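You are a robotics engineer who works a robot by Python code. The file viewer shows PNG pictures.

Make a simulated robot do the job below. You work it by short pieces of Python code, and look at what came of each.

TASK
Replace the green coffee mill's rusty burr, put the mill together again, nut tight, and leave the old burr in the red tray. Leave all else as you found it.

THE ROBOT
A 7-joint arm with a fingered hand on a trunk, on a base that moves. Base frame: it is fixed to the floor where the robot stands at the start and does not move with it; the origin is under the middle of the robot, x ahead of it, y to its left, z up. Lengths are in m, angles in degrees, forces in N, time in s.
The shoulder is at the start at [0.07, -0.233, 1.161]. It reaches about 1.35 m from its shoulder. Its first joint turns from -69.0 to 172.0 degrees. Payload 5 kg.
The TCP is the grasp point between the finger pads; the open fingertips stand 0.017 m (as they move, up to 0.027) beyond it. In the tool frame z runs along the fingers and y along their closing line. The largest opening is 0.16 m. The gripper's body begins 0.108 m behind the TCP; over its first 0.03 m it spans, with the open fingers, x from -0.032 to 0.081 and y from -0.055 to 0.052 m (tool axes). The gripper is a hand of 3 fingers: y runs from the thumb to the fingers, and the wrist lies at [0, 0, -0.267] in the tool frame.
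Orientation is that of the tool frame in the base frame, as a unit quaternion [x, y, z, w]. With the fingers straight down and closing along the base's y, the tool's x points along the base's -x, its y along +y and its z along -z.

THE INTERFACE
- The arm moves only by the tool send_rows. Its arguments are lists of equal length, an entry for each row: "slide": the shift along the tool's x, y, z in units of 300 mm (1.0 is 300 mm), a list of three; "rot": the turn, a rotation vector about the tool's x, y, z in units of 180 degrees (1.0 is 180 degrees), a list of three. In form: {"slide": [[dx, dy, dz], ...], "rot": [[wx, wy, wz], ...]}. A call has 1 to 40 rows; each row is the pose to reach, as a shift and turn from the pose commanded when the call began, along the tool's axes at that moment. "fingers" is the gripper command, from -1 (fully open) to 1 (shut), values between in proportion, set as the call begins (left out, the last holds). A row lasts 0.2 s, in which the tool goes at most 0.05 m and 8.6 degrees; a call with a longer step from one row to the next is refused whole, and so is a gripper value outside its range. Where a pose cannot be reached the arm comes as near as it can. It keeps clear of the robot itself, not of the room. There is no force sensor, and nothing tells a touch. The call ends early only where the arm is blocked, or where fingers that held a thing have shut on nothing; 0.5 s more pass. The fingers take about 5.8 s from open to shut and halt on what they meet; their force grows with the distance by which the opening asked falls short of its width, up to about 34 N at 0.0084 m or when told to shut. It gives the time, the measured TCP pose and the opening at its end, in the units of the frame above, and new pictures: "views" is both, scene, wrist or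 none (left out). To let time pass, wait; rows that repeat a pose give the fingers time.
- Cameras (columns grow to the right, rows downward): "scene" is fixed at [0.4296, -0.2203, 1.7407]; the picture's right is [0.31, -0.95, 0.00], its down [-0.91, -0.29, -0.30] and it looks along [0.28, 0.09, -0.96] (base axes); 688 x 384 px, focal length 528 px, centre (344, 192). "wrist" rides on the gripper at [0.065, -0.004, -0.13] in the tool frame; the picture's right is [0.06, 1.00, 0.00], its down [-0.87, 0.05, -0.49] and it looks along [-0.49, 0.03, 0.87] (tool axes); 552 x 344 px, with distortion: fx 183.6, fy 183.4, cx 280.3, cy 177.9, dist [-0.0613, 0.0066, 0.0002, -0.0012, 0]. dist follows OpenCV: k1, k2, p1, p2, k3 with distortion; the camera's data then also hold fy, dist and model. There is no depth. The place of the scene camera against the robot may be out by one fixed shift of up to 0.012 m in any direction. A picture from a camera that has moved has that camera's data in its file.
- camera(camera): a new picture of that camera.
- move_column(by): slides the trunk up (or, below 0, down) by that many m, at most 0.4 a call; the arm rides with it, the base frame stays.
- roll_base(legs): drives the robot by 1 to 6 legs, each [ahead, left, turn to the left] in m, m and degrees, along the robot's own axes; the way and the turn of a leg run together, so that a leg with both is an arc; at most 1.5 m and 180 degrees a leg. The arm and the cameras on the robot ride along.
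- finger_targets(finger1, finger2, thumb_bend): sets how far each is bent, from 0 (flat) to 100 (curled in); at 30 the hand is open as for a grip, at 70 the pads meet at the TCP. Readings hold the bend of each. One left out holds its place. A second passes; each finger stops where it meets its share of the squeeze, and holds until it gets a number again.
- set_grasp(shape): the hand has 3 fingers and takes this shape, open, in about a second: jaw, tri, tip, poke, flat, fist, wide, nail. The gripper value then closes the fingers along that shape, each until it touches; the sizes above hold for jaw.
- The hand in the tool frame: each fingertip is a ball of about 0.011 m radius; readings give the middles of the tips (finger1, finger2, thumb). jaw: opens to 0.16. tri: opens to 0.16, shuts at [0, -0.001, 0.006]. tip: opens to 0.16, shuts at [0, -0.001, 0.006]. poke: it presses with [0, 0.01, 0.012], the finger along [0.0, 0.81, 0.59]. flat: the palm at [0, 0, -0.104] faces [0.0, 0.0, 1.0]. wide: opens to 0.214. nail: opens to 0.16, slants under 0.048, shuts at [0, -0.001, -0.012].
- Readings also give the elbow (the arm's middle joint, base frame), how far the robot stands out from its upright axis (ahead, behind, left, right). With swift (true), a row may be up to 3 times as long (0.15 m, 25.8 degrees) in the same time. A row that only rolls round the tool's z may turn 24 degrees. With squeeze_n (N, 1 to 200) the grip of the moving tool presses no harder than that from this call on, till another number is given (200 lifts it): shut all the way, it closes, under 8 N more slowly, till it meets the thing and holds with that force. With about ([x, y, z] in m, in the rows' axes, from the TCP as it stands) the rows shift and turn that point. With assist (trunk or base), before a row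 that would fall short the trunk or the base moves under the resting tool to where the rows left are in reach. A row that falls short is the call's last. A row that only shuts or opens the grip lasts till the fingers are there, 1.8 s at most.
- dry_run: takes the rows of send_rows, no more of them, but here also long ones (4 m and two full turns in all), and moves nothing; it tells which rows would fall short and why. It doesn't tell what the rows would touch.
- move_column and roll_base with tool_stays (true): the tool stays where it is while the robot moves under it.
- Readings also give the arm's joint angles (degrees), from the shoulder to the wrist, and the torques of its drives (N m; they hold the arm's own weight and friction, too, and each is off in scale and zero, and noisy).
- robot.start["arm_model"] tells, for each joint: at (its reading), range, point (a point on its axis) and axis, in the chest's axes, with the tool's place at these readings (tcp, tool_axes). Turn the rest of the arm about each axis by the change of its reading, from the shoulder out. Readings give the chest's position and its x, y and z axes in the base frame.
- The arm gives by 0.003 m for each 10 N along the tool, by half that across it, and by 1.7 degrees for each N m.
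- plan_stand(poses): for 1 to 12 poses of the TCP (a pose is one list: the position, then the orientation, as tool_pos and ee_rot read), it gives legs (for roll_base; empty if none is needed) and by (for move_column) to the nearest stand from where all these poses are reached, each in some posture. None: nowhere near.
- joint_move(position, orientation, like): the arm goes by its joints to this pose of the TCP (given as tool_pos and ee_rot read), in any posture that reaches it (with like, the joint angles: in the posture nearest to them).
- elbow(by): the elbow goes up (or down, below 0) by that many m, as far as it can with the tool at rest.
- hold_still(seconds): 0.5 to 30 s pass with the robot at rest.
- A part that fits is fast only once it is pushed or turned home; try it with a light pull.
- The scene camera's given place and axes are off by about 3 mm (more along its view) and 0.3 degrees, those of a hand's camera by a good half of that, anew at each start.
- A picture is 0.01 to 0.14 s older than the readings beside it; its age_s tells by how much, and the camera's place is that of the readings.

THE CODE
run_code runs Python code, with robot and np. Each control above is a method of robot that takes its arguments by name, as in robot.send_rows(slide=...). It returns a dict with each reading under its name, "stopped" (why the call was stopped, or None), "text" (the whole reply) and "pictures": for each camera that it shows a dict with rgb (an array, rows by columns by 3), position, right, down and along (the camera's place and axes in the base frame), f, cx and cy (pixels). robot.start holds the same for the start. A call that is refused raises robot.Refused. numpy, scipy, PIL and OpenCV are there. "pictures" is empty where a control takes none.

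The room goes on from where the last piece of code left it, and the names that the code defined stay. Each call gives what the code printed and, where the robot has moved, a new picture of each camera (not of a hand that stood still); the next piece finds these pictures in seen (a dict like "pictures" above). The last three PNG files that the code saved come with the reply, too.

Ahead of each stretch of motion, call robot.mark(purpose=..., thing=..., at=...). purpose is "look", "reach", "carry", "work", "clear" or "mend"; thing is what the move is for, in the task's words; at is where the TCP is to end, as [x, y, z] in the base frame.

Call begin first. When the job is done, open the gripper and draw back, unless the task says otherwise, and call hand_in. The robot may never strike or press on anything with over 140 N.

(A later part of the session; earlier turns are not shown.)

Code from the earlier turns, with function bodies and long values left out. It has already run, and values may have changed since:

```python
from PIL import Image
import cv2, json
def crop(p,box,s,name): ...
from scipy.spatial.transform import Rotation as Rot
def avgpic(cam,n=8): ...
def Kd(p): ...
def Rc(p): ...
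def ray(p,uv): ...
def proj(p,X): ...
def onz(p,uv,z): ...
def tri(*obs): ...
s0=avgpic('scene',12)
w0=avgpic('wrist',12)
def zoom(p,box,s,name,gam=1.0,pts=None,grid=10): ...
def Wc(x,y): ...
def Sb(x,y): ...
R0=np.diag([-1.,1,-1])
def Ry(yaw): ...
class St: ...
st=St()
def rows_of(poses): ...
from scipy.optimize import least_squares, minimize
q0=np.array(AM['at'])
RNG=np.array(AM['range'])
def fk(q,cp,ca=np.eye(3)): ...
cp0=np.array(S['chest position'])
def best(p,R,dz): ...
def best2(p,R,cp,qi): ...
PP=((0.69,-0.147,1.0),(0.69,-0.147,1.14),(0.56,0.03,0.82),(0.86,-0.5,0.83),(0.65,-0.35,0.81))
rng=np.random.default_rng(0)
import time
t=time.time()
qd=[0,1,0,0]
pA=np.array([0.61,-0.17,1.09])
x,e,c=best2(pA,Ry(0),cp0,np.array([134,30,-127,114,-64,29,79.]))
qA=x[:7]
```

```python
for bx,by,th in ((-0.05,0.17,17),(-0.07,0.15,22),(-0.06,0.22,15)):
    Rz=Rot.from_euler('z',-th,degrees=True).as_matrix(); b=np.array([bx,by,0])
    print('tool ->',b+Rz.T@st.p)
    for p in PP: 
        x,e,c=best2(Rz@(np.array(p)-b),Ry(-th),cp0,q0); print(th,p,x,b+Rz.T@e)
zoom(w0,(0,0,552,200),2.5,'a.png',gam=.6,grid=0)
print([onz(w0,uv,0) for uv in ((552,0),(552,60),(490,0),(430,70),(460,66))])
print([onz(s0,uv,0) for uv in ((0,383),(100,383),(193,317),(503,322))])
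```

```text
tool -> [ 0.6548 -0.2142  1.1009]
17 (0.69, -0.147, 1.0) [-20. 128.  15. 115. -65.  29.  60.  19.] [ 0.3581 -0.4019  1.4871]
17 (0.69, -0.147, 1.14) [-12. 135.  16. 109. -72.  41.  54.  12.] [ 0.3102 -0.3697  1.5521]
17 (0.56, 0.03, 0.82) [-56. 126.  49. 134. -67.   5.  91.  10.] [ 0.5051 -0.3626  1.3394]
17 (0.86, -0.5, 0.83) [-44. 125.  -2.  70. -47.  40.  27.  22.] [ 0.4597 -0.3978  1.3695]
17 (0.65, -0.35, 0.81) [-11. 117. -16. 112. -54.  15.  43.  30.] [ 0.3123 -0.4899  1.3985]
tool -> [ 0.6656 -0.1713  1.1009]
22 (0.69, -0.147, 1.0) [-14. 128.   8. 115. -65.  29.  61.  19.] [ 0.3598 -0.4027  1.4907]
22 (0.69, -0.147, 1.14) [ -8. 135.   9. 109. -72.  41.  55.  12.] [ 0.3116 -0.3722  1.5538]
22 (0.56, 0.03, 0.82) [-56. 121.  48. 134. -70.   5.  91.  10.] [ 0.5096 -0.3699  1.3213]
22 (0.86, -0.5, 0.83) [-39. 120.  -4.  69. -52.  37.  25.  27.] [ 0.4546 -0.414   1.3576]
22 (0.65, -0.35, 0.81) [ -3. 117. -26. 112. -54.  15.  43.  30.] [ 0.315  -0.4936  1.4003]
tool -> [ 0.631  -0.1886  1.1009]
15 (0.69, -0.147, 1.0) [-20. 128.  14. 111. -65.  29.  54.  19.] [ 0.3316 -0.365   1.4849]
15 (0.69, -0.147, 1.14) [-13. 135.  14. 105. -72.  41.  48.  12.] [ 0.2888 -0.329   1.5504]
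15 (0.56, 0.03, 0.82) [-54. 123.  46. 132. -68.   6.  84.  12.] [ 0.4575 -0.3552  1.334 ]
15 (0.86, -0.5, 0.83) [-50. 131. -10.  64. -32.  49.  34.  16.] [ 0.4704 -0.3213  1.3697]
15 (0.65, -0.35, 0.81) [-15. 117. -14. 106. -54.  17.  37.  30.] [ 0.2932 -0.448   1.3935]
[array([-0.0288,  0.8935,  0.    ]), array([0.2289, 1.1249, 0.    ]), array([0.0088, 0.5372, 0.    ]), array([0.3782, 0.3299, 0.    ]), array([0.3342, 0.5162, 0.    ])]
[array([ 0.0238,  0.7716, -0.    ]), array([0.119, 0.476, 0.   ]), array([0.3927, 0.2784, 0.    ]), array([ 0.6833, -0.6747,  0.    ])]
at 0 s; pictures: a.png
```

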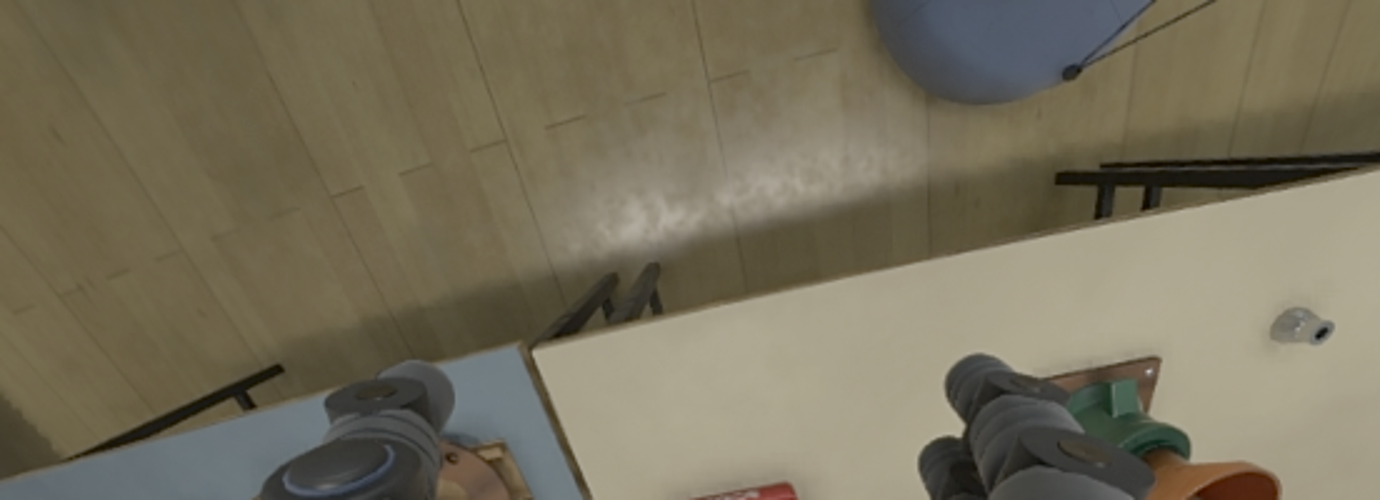

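```python
robot.mark(purpose='reach',thing='nut of the coffee mill',at=[0.615,-0.194,1.10])
r=robot.roll_base(legs=[[-0.06,0.20,17]]); print(r['text'])
def yaw_of(R): 
    M=R@R0.T; return np.degrees(np.arctan2(M[1,0],M[0,0]))
st.p=np.array(r['tool_pos']); st.R=Rot.from_quat(r['ee_rot']).as_matrix(); st.yaw=yaw_of(st.R); st.last=r
def wpic(n=8):
    p=avgpic('wrist',n); p['tp']=np.array(st.last['tool_pos']); p['tR']=Rot.from_quat(st.last['ee_rot']).as_matrix(); p['cp']=st.p.copy(); p['cR']=st.R.copy(); p['tips']=np.array(st.last['fingertips']); return p
w1=wpic(); s1=avgpic('scene')
print({k:v for k,v in s1.items() if k[:3]!='rgb'}); print({k:v for k,v in w1.items() if k[:3]!='rgb'})
zoom(w1,(0,0,552,344),2.5,'a.png',gam=.7,grid=20)
```

```text
time_s: 2.0
tool_pos: [0.6137, -0.1927, 1.1025]
ee_rot: [-0.148, 0.989, 0.0, -0.002]
grip_width: 0.16
shape: jaw
bend: [30.0, 30.0, 30.0]
fingertips: [[0.0143, 0.0904, 0.0065], [-0.0149, 0.0904, 0.0064], [-0.0006, -0.0917, 0.0054]]
joint angles: [-3.4, 132.5, 5.1, 114.5, -69.9, 37.9, 34.7]
joint torques: [17.25, 25.09, 11.83, -13.3, -0.33, 0.04, 0.08]
elbow: [0.2227, -0.3913, 1.5408]
trunk travel left (down, up): [-0.551, 0.389]
robot x, y, heading: [-0.0894, 0.1911, 16.9]
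stands out: [0.622, 0.28, 0.28, 0.751]
chest position: [-0.085, 0.1847, 1.161]
chest axes: [[0.9564, 0.2921, -0.0023], [-0.2921, 0.9564, 0.0046], [0.0035, -0.0037, 1.0]]
{'position': array([ 0.4296, -0.2203,  1.7407]), 'right': array([ 0.3066, -0.9518,  0.    ]), 'down': array([-0.9093, -0.2929, -0.2958]), 'along': array([ 0.2815,  0.0907, -0.9553]), 'f': 527.5, 'cx': 344.0, 'cy': 192.0, 'age_s': 0.081}
{'position': array([ 0.5516, -0.2165,  1.2317]), 'right': array([-0.351 ,  0.9364, -0.0002]), 'down': array([0.8162, 0.3061, 0.49  ]), 'along': array([ 0.4589,  0.1719, -0.8717]), 'f': 183.6, 'cx': 280.3, 'cy': 177.9, 'fy': 183.4, 'dist': array([-0.0613,  0.0066,  0.0002, -0.0012,  0.    ]), 'model': 'radial', 'age_s': 0.04, 'tp': array([ 0.6137, -0.1927,  1.1025]), 'tR': array([[-0.9562, -0.2927, -0.004 ],
       [-0.2927,  0.9562, -0.0006],
       [ 0.004 ,  0.0006, -1.    ]]), 'cp': array([ 0.6137, -0.1927,  1.1025]), 'cR': array([[-0.9562, -0.2927, -0.004 ],
       [-0.2927,  0.9562, -0.0006],
       [ 0.004 ,  0.0006, -1.    ]]), 'tips': array([[ 0.0143,  0.0904,  0.0065],
       [-0.0149,  0.0904,  0.0064],
       [-0.0006, -0.0917,  0.0054]])}
at 2 s; pictures: scene, wrist, a.png
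```

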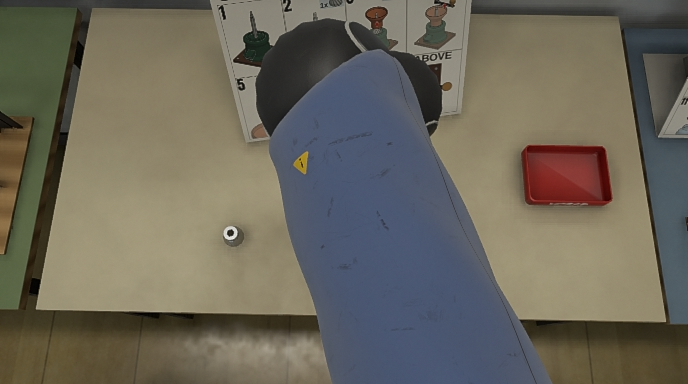

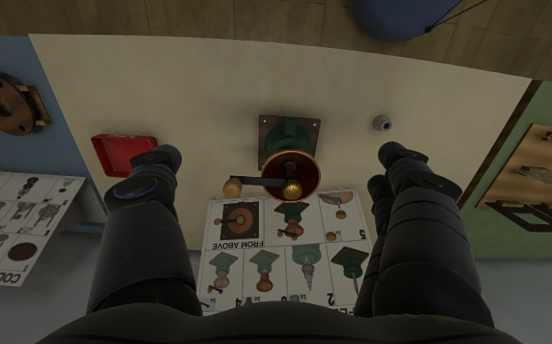

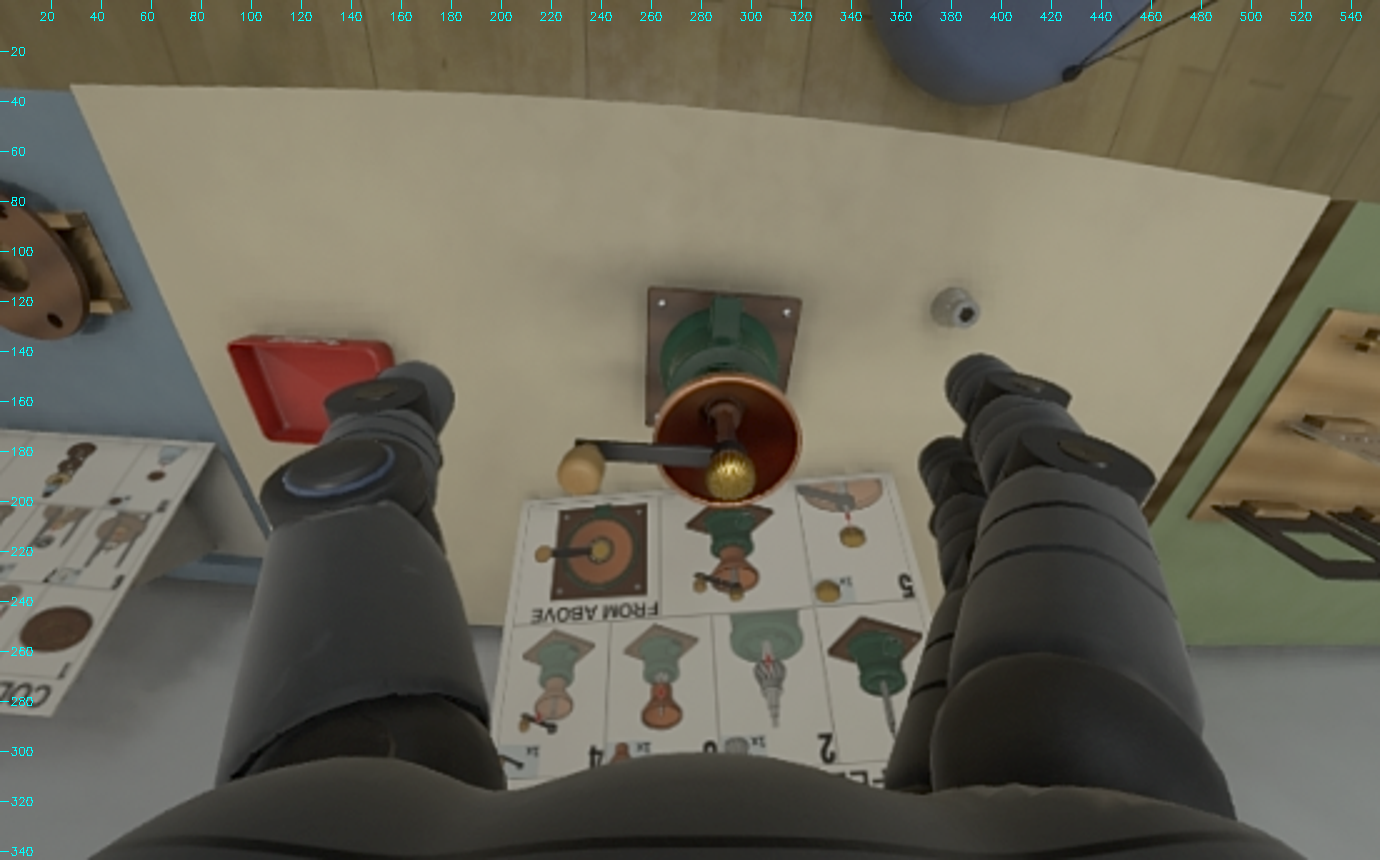

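```python
zoom(w1,(215,105,335,210),10,'a.png',gam=.6)
zoom(w1,(365,108,400,138),28,'b.png',gam=.7,grid=5)
zoom(w1,(270,150,315,208),18,'c.png',gam=.5,grid=5)
```

```text
at 2 s; pictures: a.png, b.png, c.png
```

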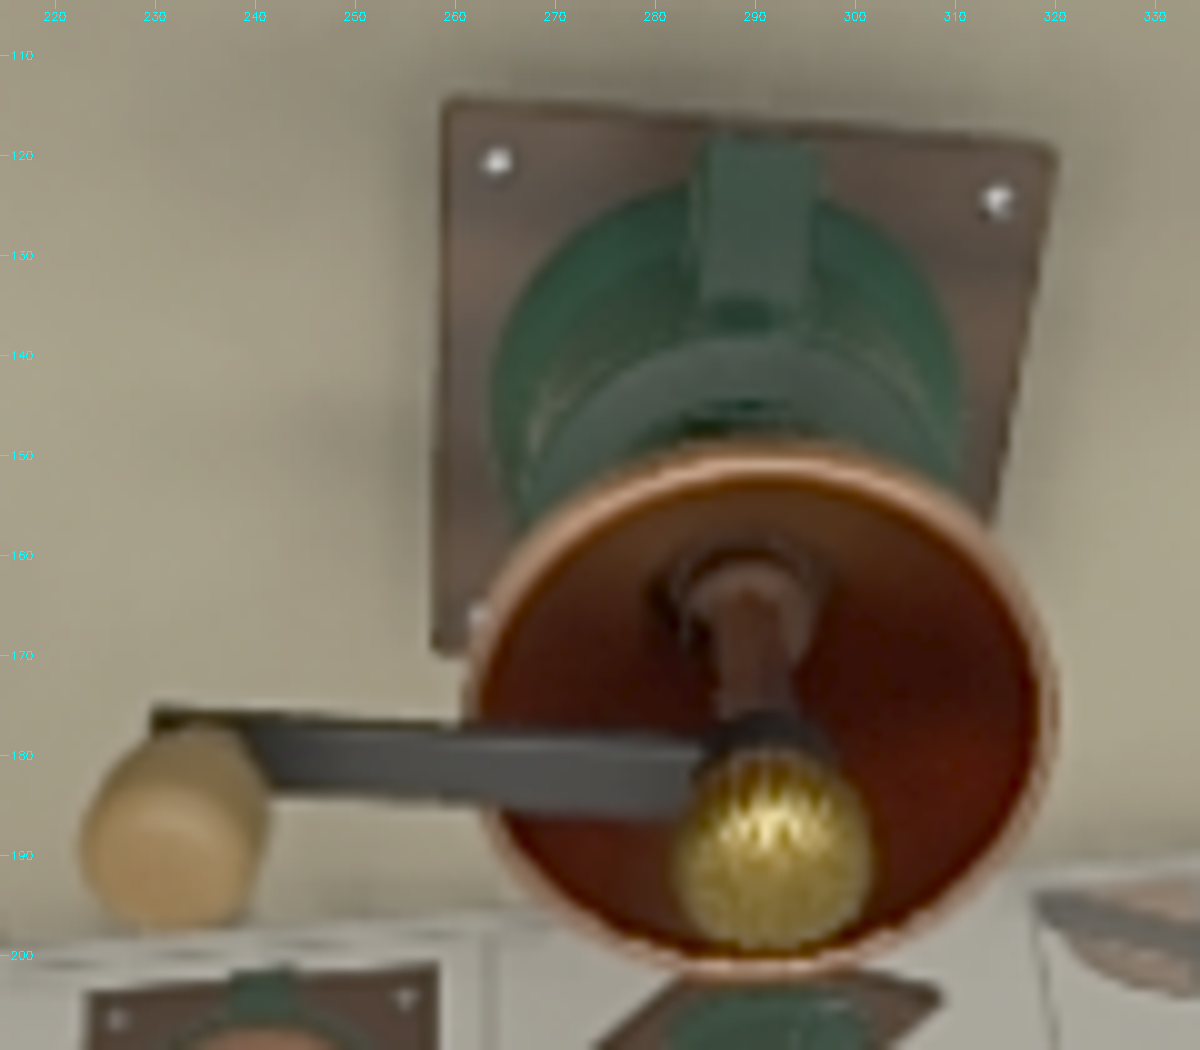

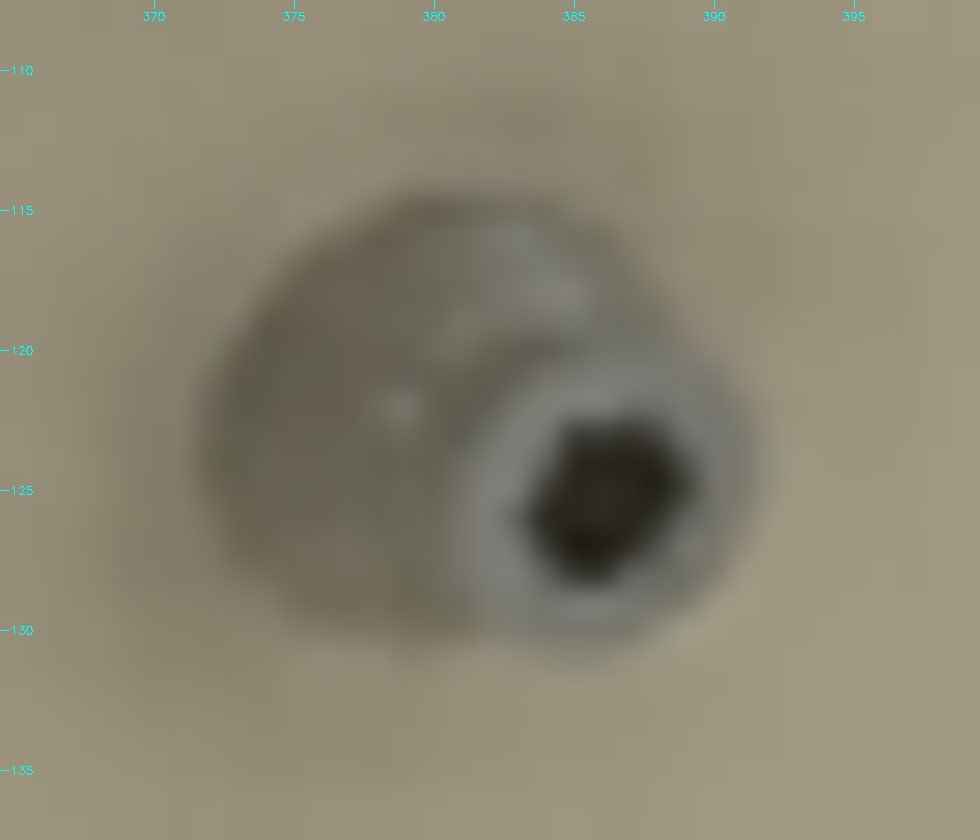

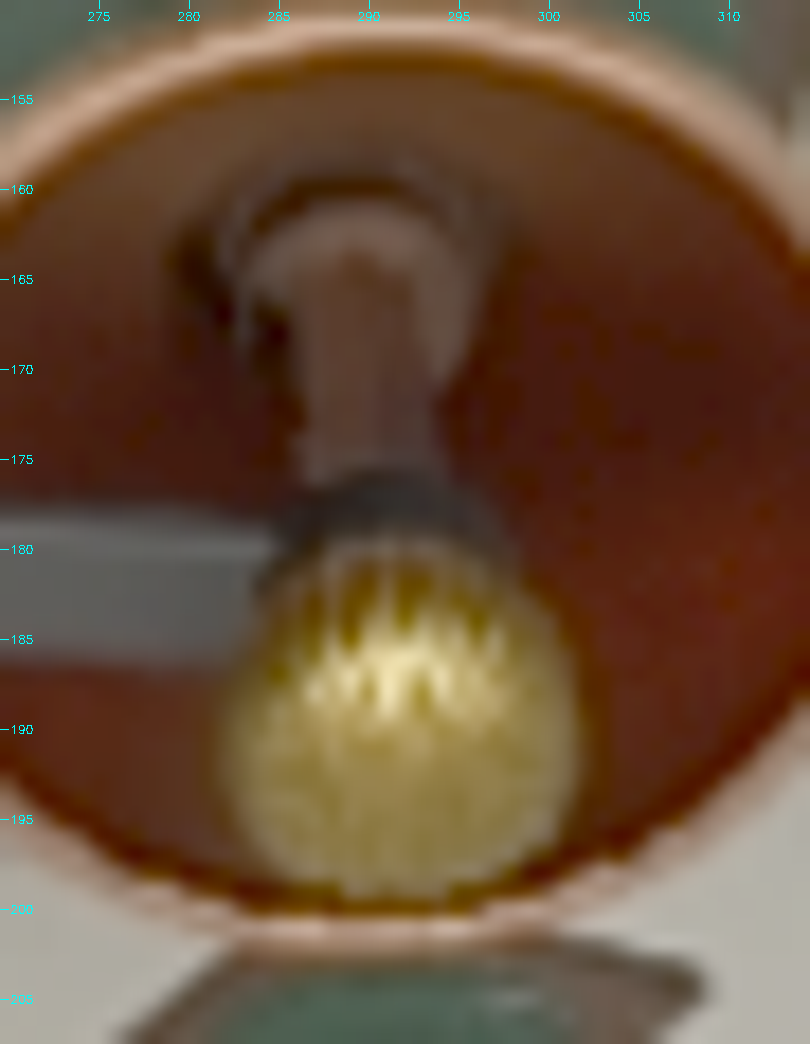

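```python
print('screwL',tri((w1,(314.3,124.4)),(w0,Wc(539,243))))
print('burr',tri((w1,(386.2,125.2)),(w0,(528,132.8))))
print('nut',tri((w1,(291.9,191.5)),(w0,(505.3,219.5))))
print('tableFR',tri((w1,(28,33.5)),(w0,(213,139))))
print('tray',tri((w1,(91.5,137.5)),(w0,(266.5,207.5))))
def circ(c,r,n=60): 
    a=np.linspace(0,2*np.pi,n,endpoint=False); return np.c_[c[0]+r*np.cos(a),c[1]+r*np.sin(a),np.full(n,c[2])]
def fitcirc(obs,x0,fix={}):
    def res(x):
        out=[]
        for p,pts in obs:
            for uv in pts:
                X=onz(p,uv,x[2]); out.append(np.hypot(*(X[:2]-x[:2]))-x[3])
        return np.r_[out,[100*(x[k]-v) for k,v in fix.items()]]
    r=least_squares(res,x0); return r.x,np.abs(r.fun).max()
rim1=[(291,148.5),(320.6,176),(291,202.7),(260.4,175),(270,156),(312,157.5),(312,195),(269,194.5)]
rim0=[(512.3,196),(502,186.3),(474,225.3),(462.7,215),(478,195)]
print('rim',fitcirc([(w1,rim1),(w0,rim0)],[.69,-.147,.96,.05]))
rims=[(352.5,139.7),(384.8,170),(352,202.2),(320.5,170)]
print('rim s',fitcirc([(s0,rims)],[.69,-.147,.96,.05],{2:.957}))
print('knob',tri((w1,(230.7,191.5)),(s0,(412.7,160))),'nut',tri((w1,(291.9,191.5)),(s0,(353,161))))
print('bar end',tri((w1,(229.7,176.3)),(s0,(416.5,171.3))))
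print('old burr top',tri((w1,(289.5,166.5)),(s0,(351.7,178.7))))
print('screwL',tri((w1,(314.3,124.4)),(s0,Sb(197,828))),tri((w1,(264.3,120.7)),(s0,Sb(701,835))))
print('burr',tri((w1,(386.2,125.2)),(s0,(230,232.4))))
```

```text
screwL (array([ 0.6152, -0.1104,  0.8118]), [0.00025326829963153135, 0.00025326829963137566])
burr (array([0.5557, 0.0342, 0.8316]), [0.0004453127680653041, 0.00044531276806509455])
nut (array([ 0.6871, -0.1469,  1.0024]), [0.0008518529708141832, 0.0008518529708143724])
tableFR (array([ 0.6398, -0.7299,  0.8025]), [0.0010703095312036349, 0.0010703095312033792])
tray (array([ 0.8167, -0.5938,  0.8303]), [8.232722362986303e-05, 8.232722363005928e-05])
rim (array([ 0.6856, -0.1482,  0.9662,  0.05  ]), np.float64(0.0017238580109171717))
rim s (array([ 0.6987, -0.1479,  0.957 ,  0.0514]), np.float64(0.0007718508077235522))
knob (array([ 0.7329, -0.2334,  0.9856]), [0.0005970920892162076, 0.0005970920892161811]) nut (array([ 0.7013, -0.1439,  0.9846]), [0.003520517336686127, 0.003520517336685936])
bar end (array([ 0.7335, -0.2454,  0.9418]), [0.0008888591149591363, 0.0008888591149591847])
old burr top (array([ 0.7055, -0.1418,  0.884 ]), [0.0040105098255587175, 0.00401050982555884])
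screwL (array([ 0.6149, -0.1153,  0.8394]), [0.00440803652062168, 0.004408036520621791]) (array([ 0.5323, -0.2178,  1.3199]), [0.0020172666537275987, 0.0020172666537276117])
burr (array([0.5592, 0.0293, 0.8431]), [0.00438204557223139, 0.0043820455722311325])
at 2 s; pictures: none, as the robot has not moved
```

```python
LOG=[]
def fw(w): return float(np.clip(1-2*w/0.16,-1,1))
def brief(r):
    R=Rot.from_quat(r['ee_rot']).as_matrix()
    print('t',r['time_s'],'stop',r['stopped'],'pos',r['tool_pos'],'err mm',((np.array(r['tool_pos'])-st.p)*1000).round(1),'yaw %.1f'%yaw_of(R),'roterr',np.degrees(Rot.from_matrix(R@st.R.T).as_rotvec()).round(2))
    print('  w',r['grip_width'],'bend',r['bend'],'tips',r['fingertips'])
    print('  q',r['joint angles'],'tau',r['joint torques'],'trunk',r['trunk travel left (down, up)'])
def send(poses,**kw):
    # poses: list of (pos, yaw) or (pos, yaw, tiltR); rotation vectors kept continuous
    sl=[];ro=[];prev=np.zeros(3)
    for ps in poses:
        p=np.array(ps[0]);R=Ry(ps[1]) if len(ps)==2 else ps[2]@Ry(ps[1])
        v=Rot.from_matrix(st.R.T@R).as_rotvec(); n=np.linalg.norm(v)
        if n>1e-6:
            c=[v+v/n*2*np.pi*k for k in (-1,0,1)]; v=min(c,key=lambda u:np.linalg.norm(u-prev))
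        prev=v
        sl.append((st.R.T@(p-st.p)/0.3).tolist()); ro.append((v/np.pi).tolist())
    if kw.pop('dry',False): print(robot.dry_run(slide=sl,rot=ro)['text']); return
    r=robot.send_rows(slide=sl,rot=ro,**kw)
    st.p=p;st.R=R;st.yaw=poses[-1][1];st.last=r; LOG.append((p,st.yaw,r)); brief(r)
    if r['stopped']: print('STOPPED!',r['text'])
    return r
def path(way,v=0.035,w=8.0,nmin=1,blend=0.03,ease=True):
    # way: list of (pos,yaw); smooth rows from the commanded pose
    P=np.array([np.r_[st.p,st.yaw*v/w]]+[np.r_[p,y*v/w] for p,y in way])
    pts=[P[0]]
    def nr(d): return np.maximum(np.linalg.norm(d[...,:3],axis=-1),np.abs(d[...,3]))
    for i in range(1,len(P)-1):
        a,b=P[i-1]-P[i],P[i+1]-P[i]; la,lb=nr(a),nr(b)
        if la<1e-6 or lb<1e-6: continue
        A=P[i]+a*min(blend/la,.45);B=P[i]+b*min(blend/lb,.45)
        for t in np.linspace(0,1,9): pts.append((1-t)**2*A+2*t*(1-t)*P[i]+t*t*B)
    pts.append(P[-1]);pts=np.array(pts)
    s=np.r_[0,np.cumsum(nr(np.diff(pts,axis=0)))];L=s[-1]
    n=max(nmin,1)
    while True:
        wt=np.ones(n)
        if ease and n>=3: wt[0]=.5;wt[-1]=.35
        if ease and n>=5: wt[-2]=.7
        if L/wt.sum()<=v*1.0001: break
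        n+=1
    ss=np.cumsum(wt)/wt.sum()*L
    Q=np.array([np.interp(ss,s,pts[:,k]) for k in range(4)]).T; Q[-1]=P[-1]
    return [(q[:3],q[3]*w/v) for q in Q]
def go(way,v=0.035,w=8.0,nmin=1,blend=0.03,**kw):
    ps=path(way,v,w,nmin,blend)
    if len(ps)>40: raise Exception('rows %d'%len(ps))
    return send(ps,**kw)
C=np.array([0.686,-0.148])
robot.mark(purpose='reach',thing='nut of the coffee mill',at=[0.686,-0.148,1.003])
go([((*C,1.04),-95)],fingers=fw(0.06))
w2=wpic()
zoom(w2,(180,60,380,240),6,'a.png',gam=.6)
```

```text
t 6.4 stop None pos [0.6842, -0.1489, 1.0424] err mm [-1.8 -0.9  2.4] yaw -95.1 roterr [ 0.23 -0.25 -0.11]
  w 0.0598 bend [55.0, 55.0, 55.0] tips [[0.0157, 0.041, 0.0073], [-0.015, 0.0412, 0.0073], [-0.0004, -0.0405, 0.004]]
  q [-19.0, 129.4, 17.1, 109.2, -69.6, 31.9, 150.1] tau [23.12, 24.75, 13.28, -11.45, -0.3, 0.23, 0.08] trunk [-0.551, 0.389]
at 6 s; pictures: scene, wrist, a.png
```

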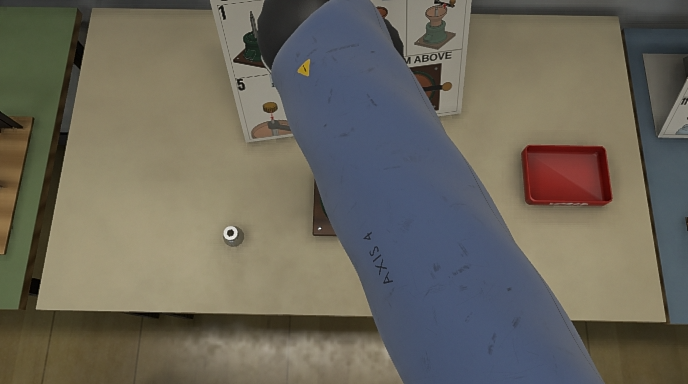

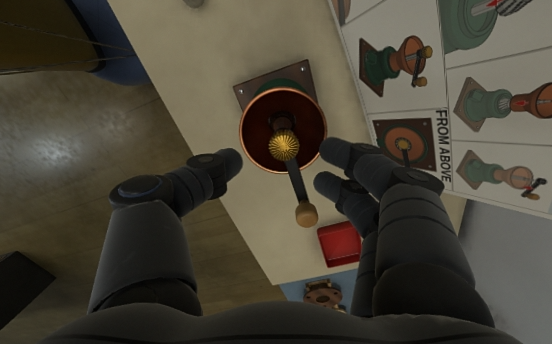

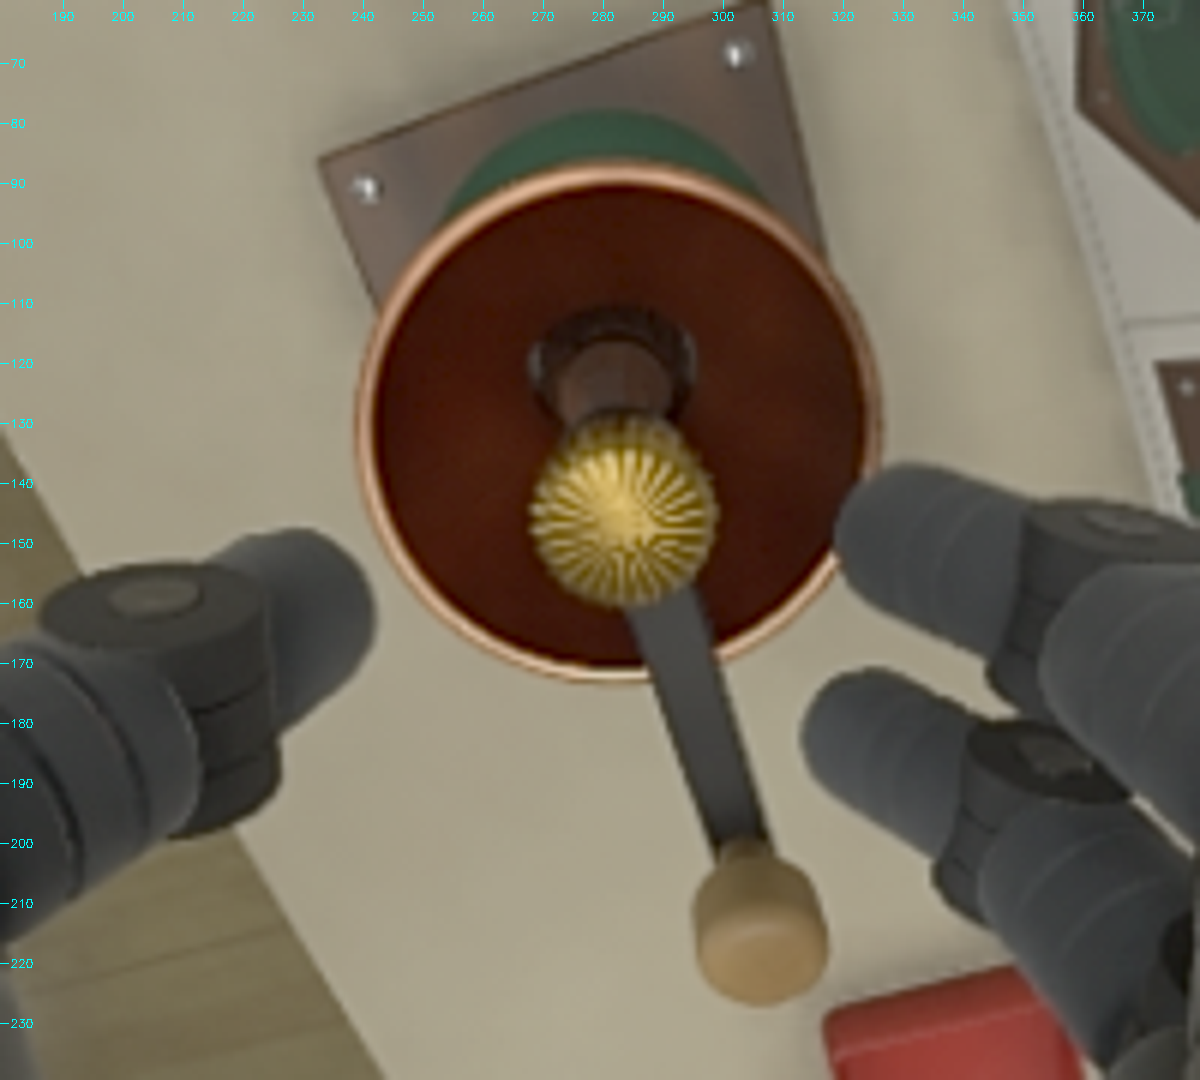

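```python
def Z2(x,y): return (180+x/6-.5,60+y/6-.5)
print('screwL',tri((w1,(314.3,124.4)),(w0,Wc(539,243)),(w2,Z2(366,189))))
print('nut',tri((w1,(291.9,191.5)),(w0,(505.3,219.5)),(w2,Z2(624,518))))
print('knob',tri((w1,(230.7,191.5)),(w2,Z2(762,958))))
rim2=[Z2(620,158),Z2(884,420),Z2(615,684),Z2(354,420)]
print('rim',fitcirc([(w1,rim1[:4]),(w2,rim2)],[.69,-.147,.96,.05]))
print('rim',fitcirc([(w2,rim2)],[.69,-.147,.96,.05],{2:.966}))
print('nut',fitcirc([(w2,[Z2(529,518),Z2(719,518),Z2(624,607)]),(w1,[(282,191),(301.8,191),(292,199.7)])],[.69,-.147,1,.015],{2:1.001}))
print('old burr top',tri((w1,(289.5,166.5)),(w2,Z2(615,395))))
for z in (.97,.975,.98):
    print(z,[onz(w1,uv,z)[:2] for uv in ((280,179.3),(280,186.2),(245,177.8),(245,184.2))],[onz(w2,uv,z)[:2] for uv in (Z2(628,612),Z2(697,590),Z2(715,850),Z2(769,838))])
c=np.array([0.6865,-0.148])
M=np.vstack([circ((*c,1.002),.0145),circ((*c,0.988),.0145),circ((*c,0.974),.011),circ((*c,0.966),.05,120)])
zoom(w0,(465,190,525,235),18,'a.png',gam=.5,pts=proj(w0,M),grid=5)
zoom(w1,(270,165,315,208),20,'b.png',gam=.5,pts=proj(w1,M),grid=5)
zoom(w2,(255,105,315,175),14,'c.png',gam=.5,pts=proj(w2,M),grid=5)
```

```text
screwL (array([ 0.6154, -0.1063,  0.8075]), [0.0028694387088096583, 0.0012721046635364192, 0.0029979248346954867])
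nut (array([ 0.688 , -0.1449,  1.0007]), [0.0017836085662665474, 0.0007473325010397268, 0.0011969015201321348])
knob (array([ 0.7135, -0.2315,  1.0097]), [0.0013799378380778035, 0.0013799378380776669])
rim (array([ 0.6885, -0.1453,  0.958 ,  0.0522]), np.float64(0.0020293193771037527))
rim (array([ 0.6874, -0.1421,  0.966 ,  0.0502]), np.float64(0.0001513005185169447))
nut (array([ 0.6882, -0.1457,  1.001 ,  0.015 ]), np.float64(0.0013585504539888969))
old burr top (array([ 0.6882, -0.1451,  0.9135]), [0.0014721176910745132, 0.0014721176910744574])
0.97 [array([ 0.692 , -0.1644]), array([ 0.7045, -0.1598]), array([ 0.7095, -0.2191]), array([ 0.7214, -0.2159])] [array([ 0.6883, -0.1741]), array([ 0.702 , -0.1698]), array([ 0.7069, -0.2334]), array([ 0.719 , -0.2305])]
0.975 [array([ 0.6893, -0.1654]), array([ 0.7016, -0.1608]), array([ 0.7065, -0.219 ]), array([ 0.7181, -0.2159])] [array([ 0.6882, -0.1719]), array([ 0.7016, -0.1676]), array([ 0.7064, -0.2297]), array([ 0.7182, -0.2269])]
0.98 [array([ 0.6866, -0.1664]), array([ 0.6987, -0.1619]), array([ 0.7034, -0.219 ]), array([ 0.7149, -0.2159])] [array([ 0.6882, -0.1697]), array([ 0.7012, -0.1655]), array([ 0.7059, -0.226 ]), array([ 0.7174, -0.2232])]
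at 6 s; pictures: a.png, b.png, c.png
```

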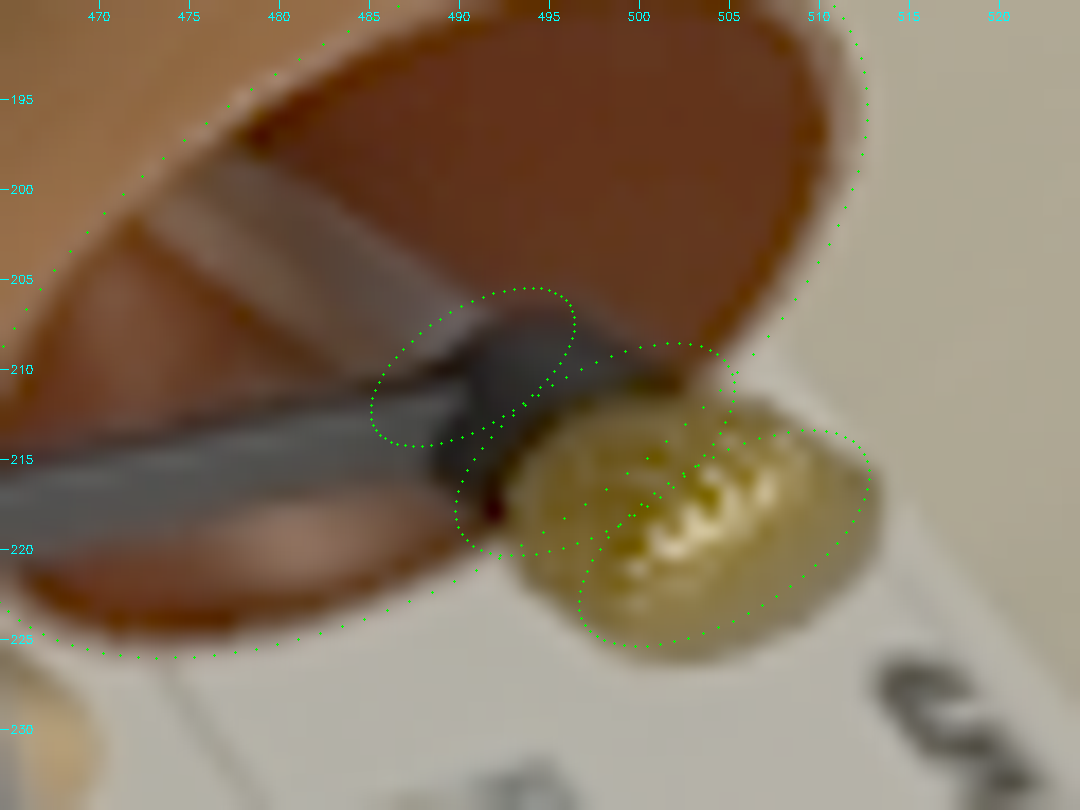

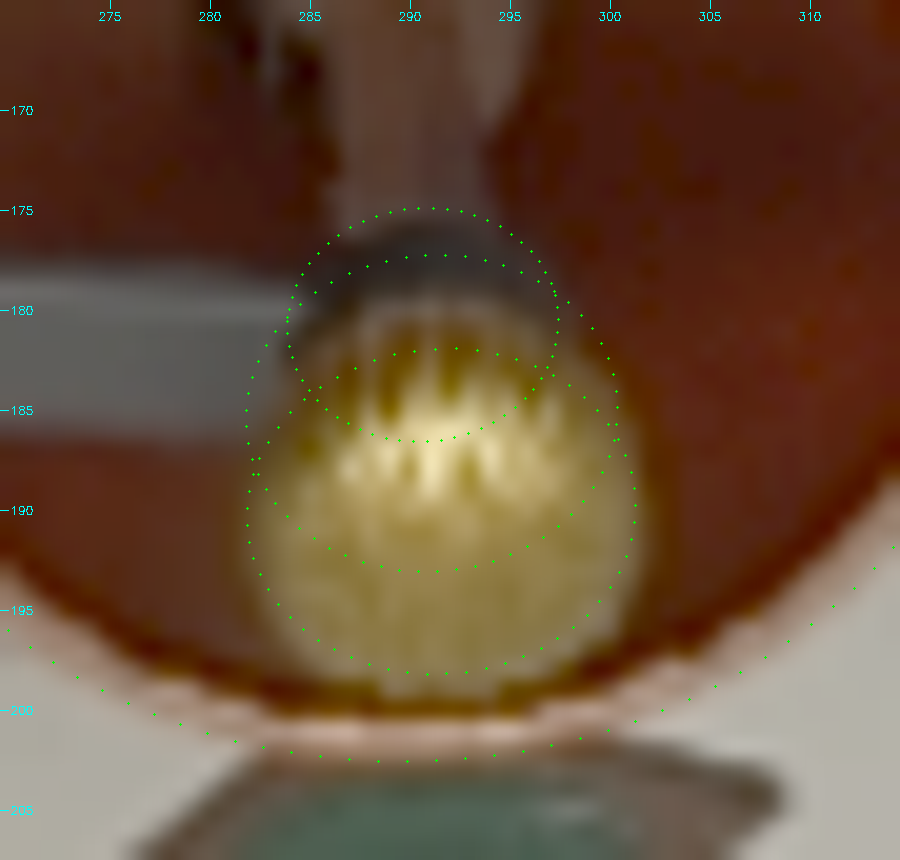

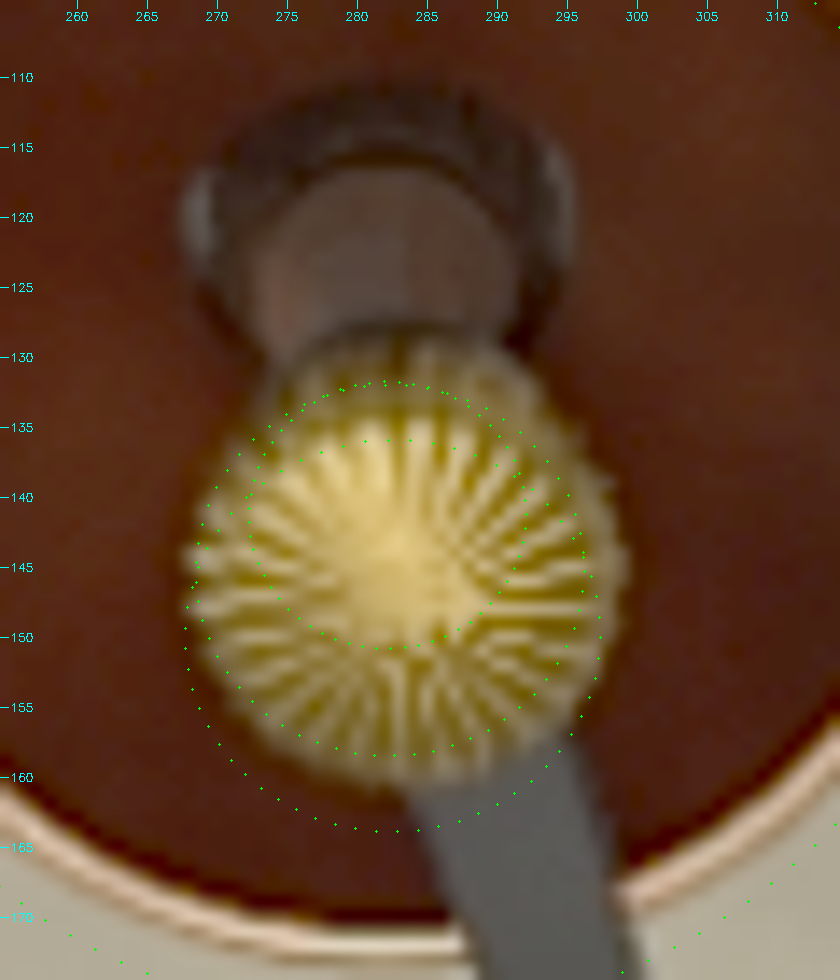

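```python
for w in (w1,w2):
    print(w['tR'].T@(w['position']-w['tp']), (w['tR'].T@Rc(w)).T)
MP=w2['tR'].T@(w2['position']-w2['tp']); MR=w2['tR'].T@Rc(w2)
def setpose(p,pos,R):
    q=dict(p); q['position']=np.array(pos); q['right'],q['down'],q['along']=R.T; return q
def sphere_sil(p,c,r,n=50):
    d=np.array(c)-p['position'];L=np.linalg.norm(d);d/=L
    a=np.cross(d,[1,0,0.]);a/=np.linalg.norm(a);b=np.cross(d,a)
    t=np.linspace(0,2*np.pi,n)[:,None];rr=r*np.sqrt(1-(r/L)**2)
    return proj(p,np.array(c)-d*r*r/L+rr*(np.cos(t)*a+np.sin(t)*b))
wt=setpose(w2,MP,MR)
zoom(w2,(200,125,350,205),9,'a.png',gam=.6,pts=np.vstack([sphere_sil(wt,c,.011) for c in ([.015,.041,.0072],[-.015,.041,.0072],[0,-.041,.0045])]))
zoom(w1,(140,130,420,210),5,'b.png',gam=.6,pts=np.vstack([sphere_sil(wt,c,.011) for c in ([.015,.0905,.0065],[-.015,.0905,.0065],[0,-.0917,.0054])]))
zoom(w2,(330,0,552,220),5,'c.png',gam=.6)
```

```text
[ 0.0669 -0.0045 -0.1289] [[ 0.0615  0.9981  0.001 ]
 [-0.8681  0.054  -0.4934]
 [-0.4925  0.0295  0.8698]]
[ 0.0651 -0.004  -0.1291] [[ 0.0612  0.9981  0.0005]
 [-0.8701  0.0535 -0.49  ]
 [-0.4891  0.0296  0.8717]]
at 6 s; pictures: a.png, b.png, c.png
```

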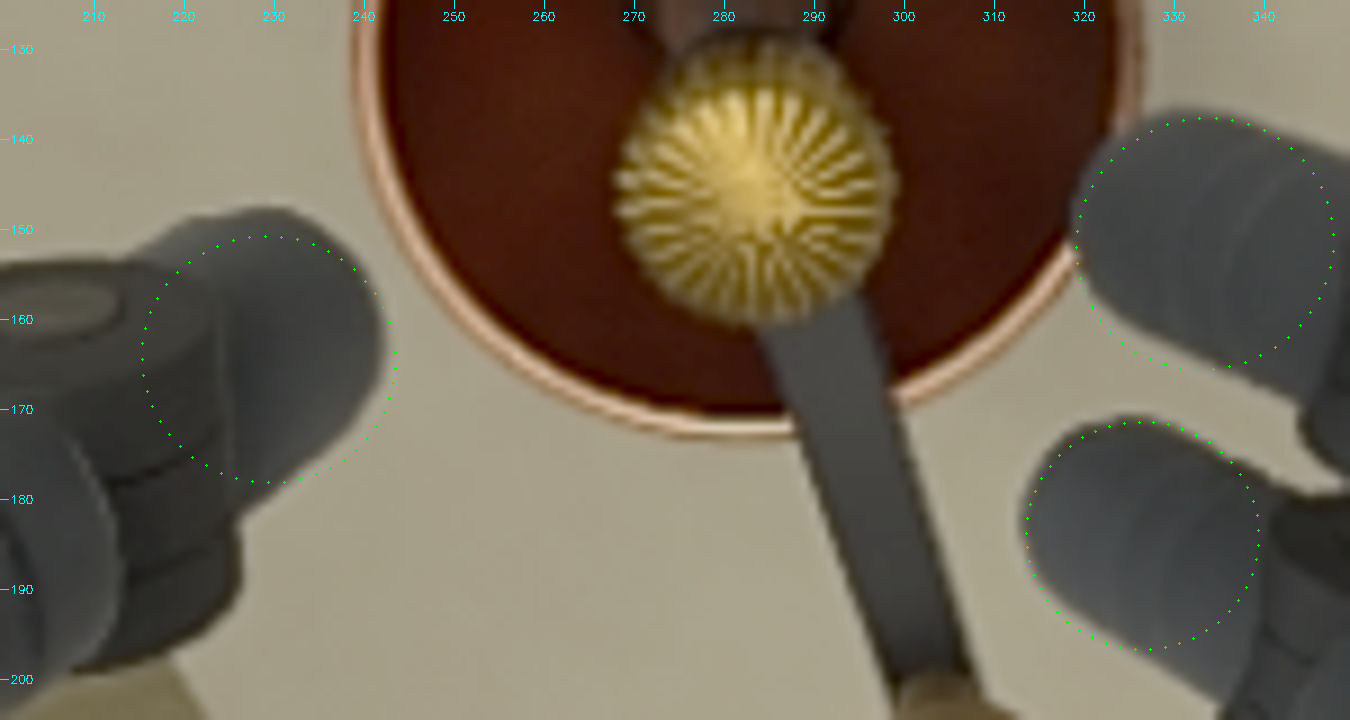

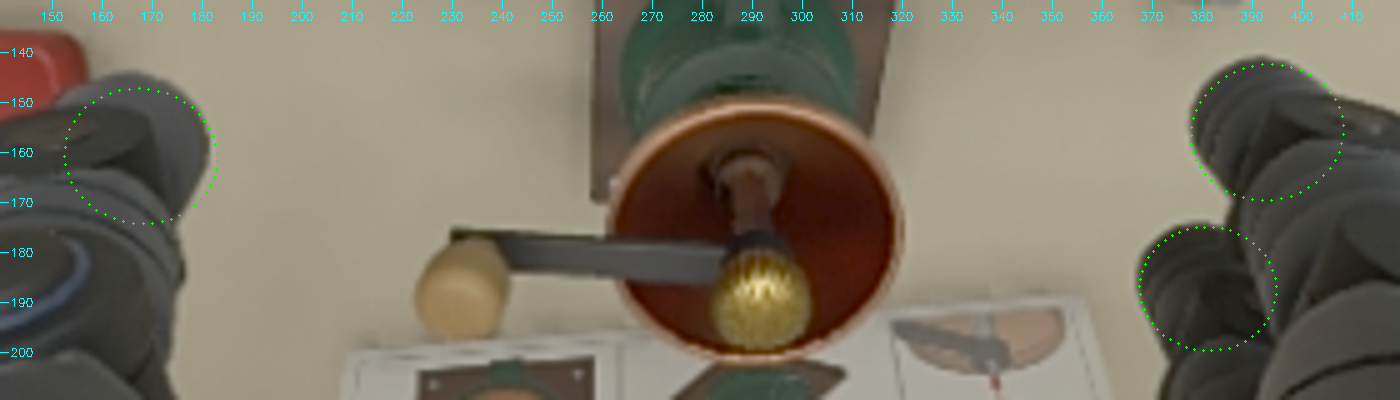

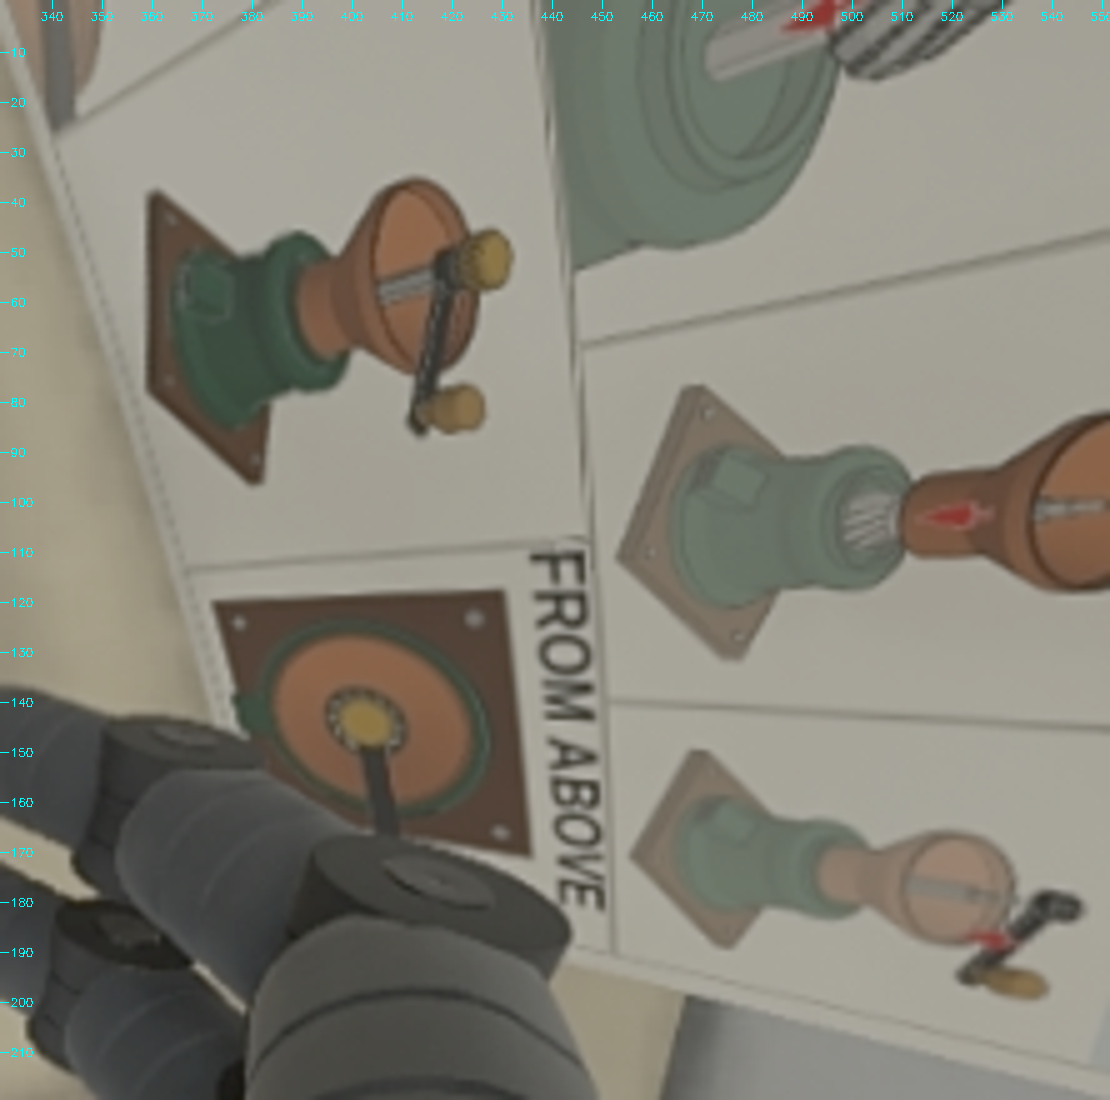

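```python
MP=np.array([0.065,-0.004,-0.13]); MR=R0.T@Rc(w0)
def toolpose(p):
    R=Rc(p)@MR.T; return np.array(p['position'])-R@MP,R
for w in (w0,w1,w2):
    P,R=toolpose(w); print(P,yaw_of(R),R[:,2])
def Z3(x,y): return (330+x/5-.5,y/5-.5)
def Z1(x,y): return (x/2.5-.5,y/2.5-.5)
def Zs(x,y): return (205+x/5-.5,y/5-.5)
sp=[tri((w2,Z3(215,602)),(w1,(258.3,201))),tri((w2,Z3(532,856)),(w1,Z1(551,599))),tri((w2,Z3(617,555)),(w1,Z1(657,624))),tri((w2,Z3(1015,985)),(w1,Z1(524,725))),tri((w0,Wc(822,972)),(w1,Z1(826,747))),tri((w0,Wc(832,655)),(w1,Z1(906,586)))]
for s in sp: print(s)
X=np.array([s[0] for s in sp]); sc0=X.mean(0); n0=np.linalg.svd(X-sc0)[2][2]; n0*=np.sign(n0[2]); print(n0,(X-sc0)@n0)
eu=np.cross([0,0,1.],n0);eu/=np.linalg.norm(eu);ev=np.cross(eu,n0)
U,V=np.meshgrid(np.arange(-.25,.25,.001),np.arange(-.17,.2,.001))
SG=sc0+U[...,None]*eu+V[...,None]*ev
def rect(p,G):
    uv=proj(p,G.reshape(-1,3)).reshape(*G.shape[:2],2).astype(np.float32)
    c=(G-p['position'])@Rc(p); bad=(c[...,2]<=0.02)|(np.hypot(c[...,0],c[...,1])>2.3*c[...,2]); uv[bad]=-100
    return cv2.remap(p['rgbf'].astype(np.float32),uv[...,0],uv[...,1],cv2.INTER_CUBIC),uv
ims=[np.clip(rect(p,SG)[0]*1.6,0,255).astype(np.uint8) for p in (s0,w0,w1,w2)]
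Image.fromarray(np.vstack([np.hstack(ims[:2]),np.hstack(ims[2:])])).resize((1500,1110)).save('a.png')
```

```text
[ 0.5606 -0.5717  1.1015] 4.559450570481746e-15 [-0.  0. -1.]
[ 0.6126 -0.1937  1.1017] 16.978893740385768 [-0.0001 -0.0002 -1.    ]
[ 0.684  -0.1488  1.0415] -95.17020559300715 [ 0.004   0.0042 -1.    ]
(array([ 0.8715, -0.1636,  0.8007]), [0.0013998326070337047, 0.0013998326070336334])
(array([ 0.9633, -0.2341,  0.8905]), [0.0001646826293207165, 0.00016468262932072184])
(array([ 0.9251, -0.1249,  0.9195]), [0.0001740357684366717, 0.00017403576843657182])
(array([ 1.0192, -0.2207,  0.995 ]), [0.0005372597627508784, 0.0005372597627506561])
(array([0.8995, 0.0276, 1.0262]), [7.251774442011928e-05, 7.251774441997038e-05])
(array([0.7964, 0.089 , 0.914 ]), [0.0001968121785262039, 0.00019681217852609626])
[-0.7726 -0.4337  0.4637] [ 0.      0.0013 -0.0031  0.0007 -0.      0.001 ]
at 6 s; pictures: a.png
```

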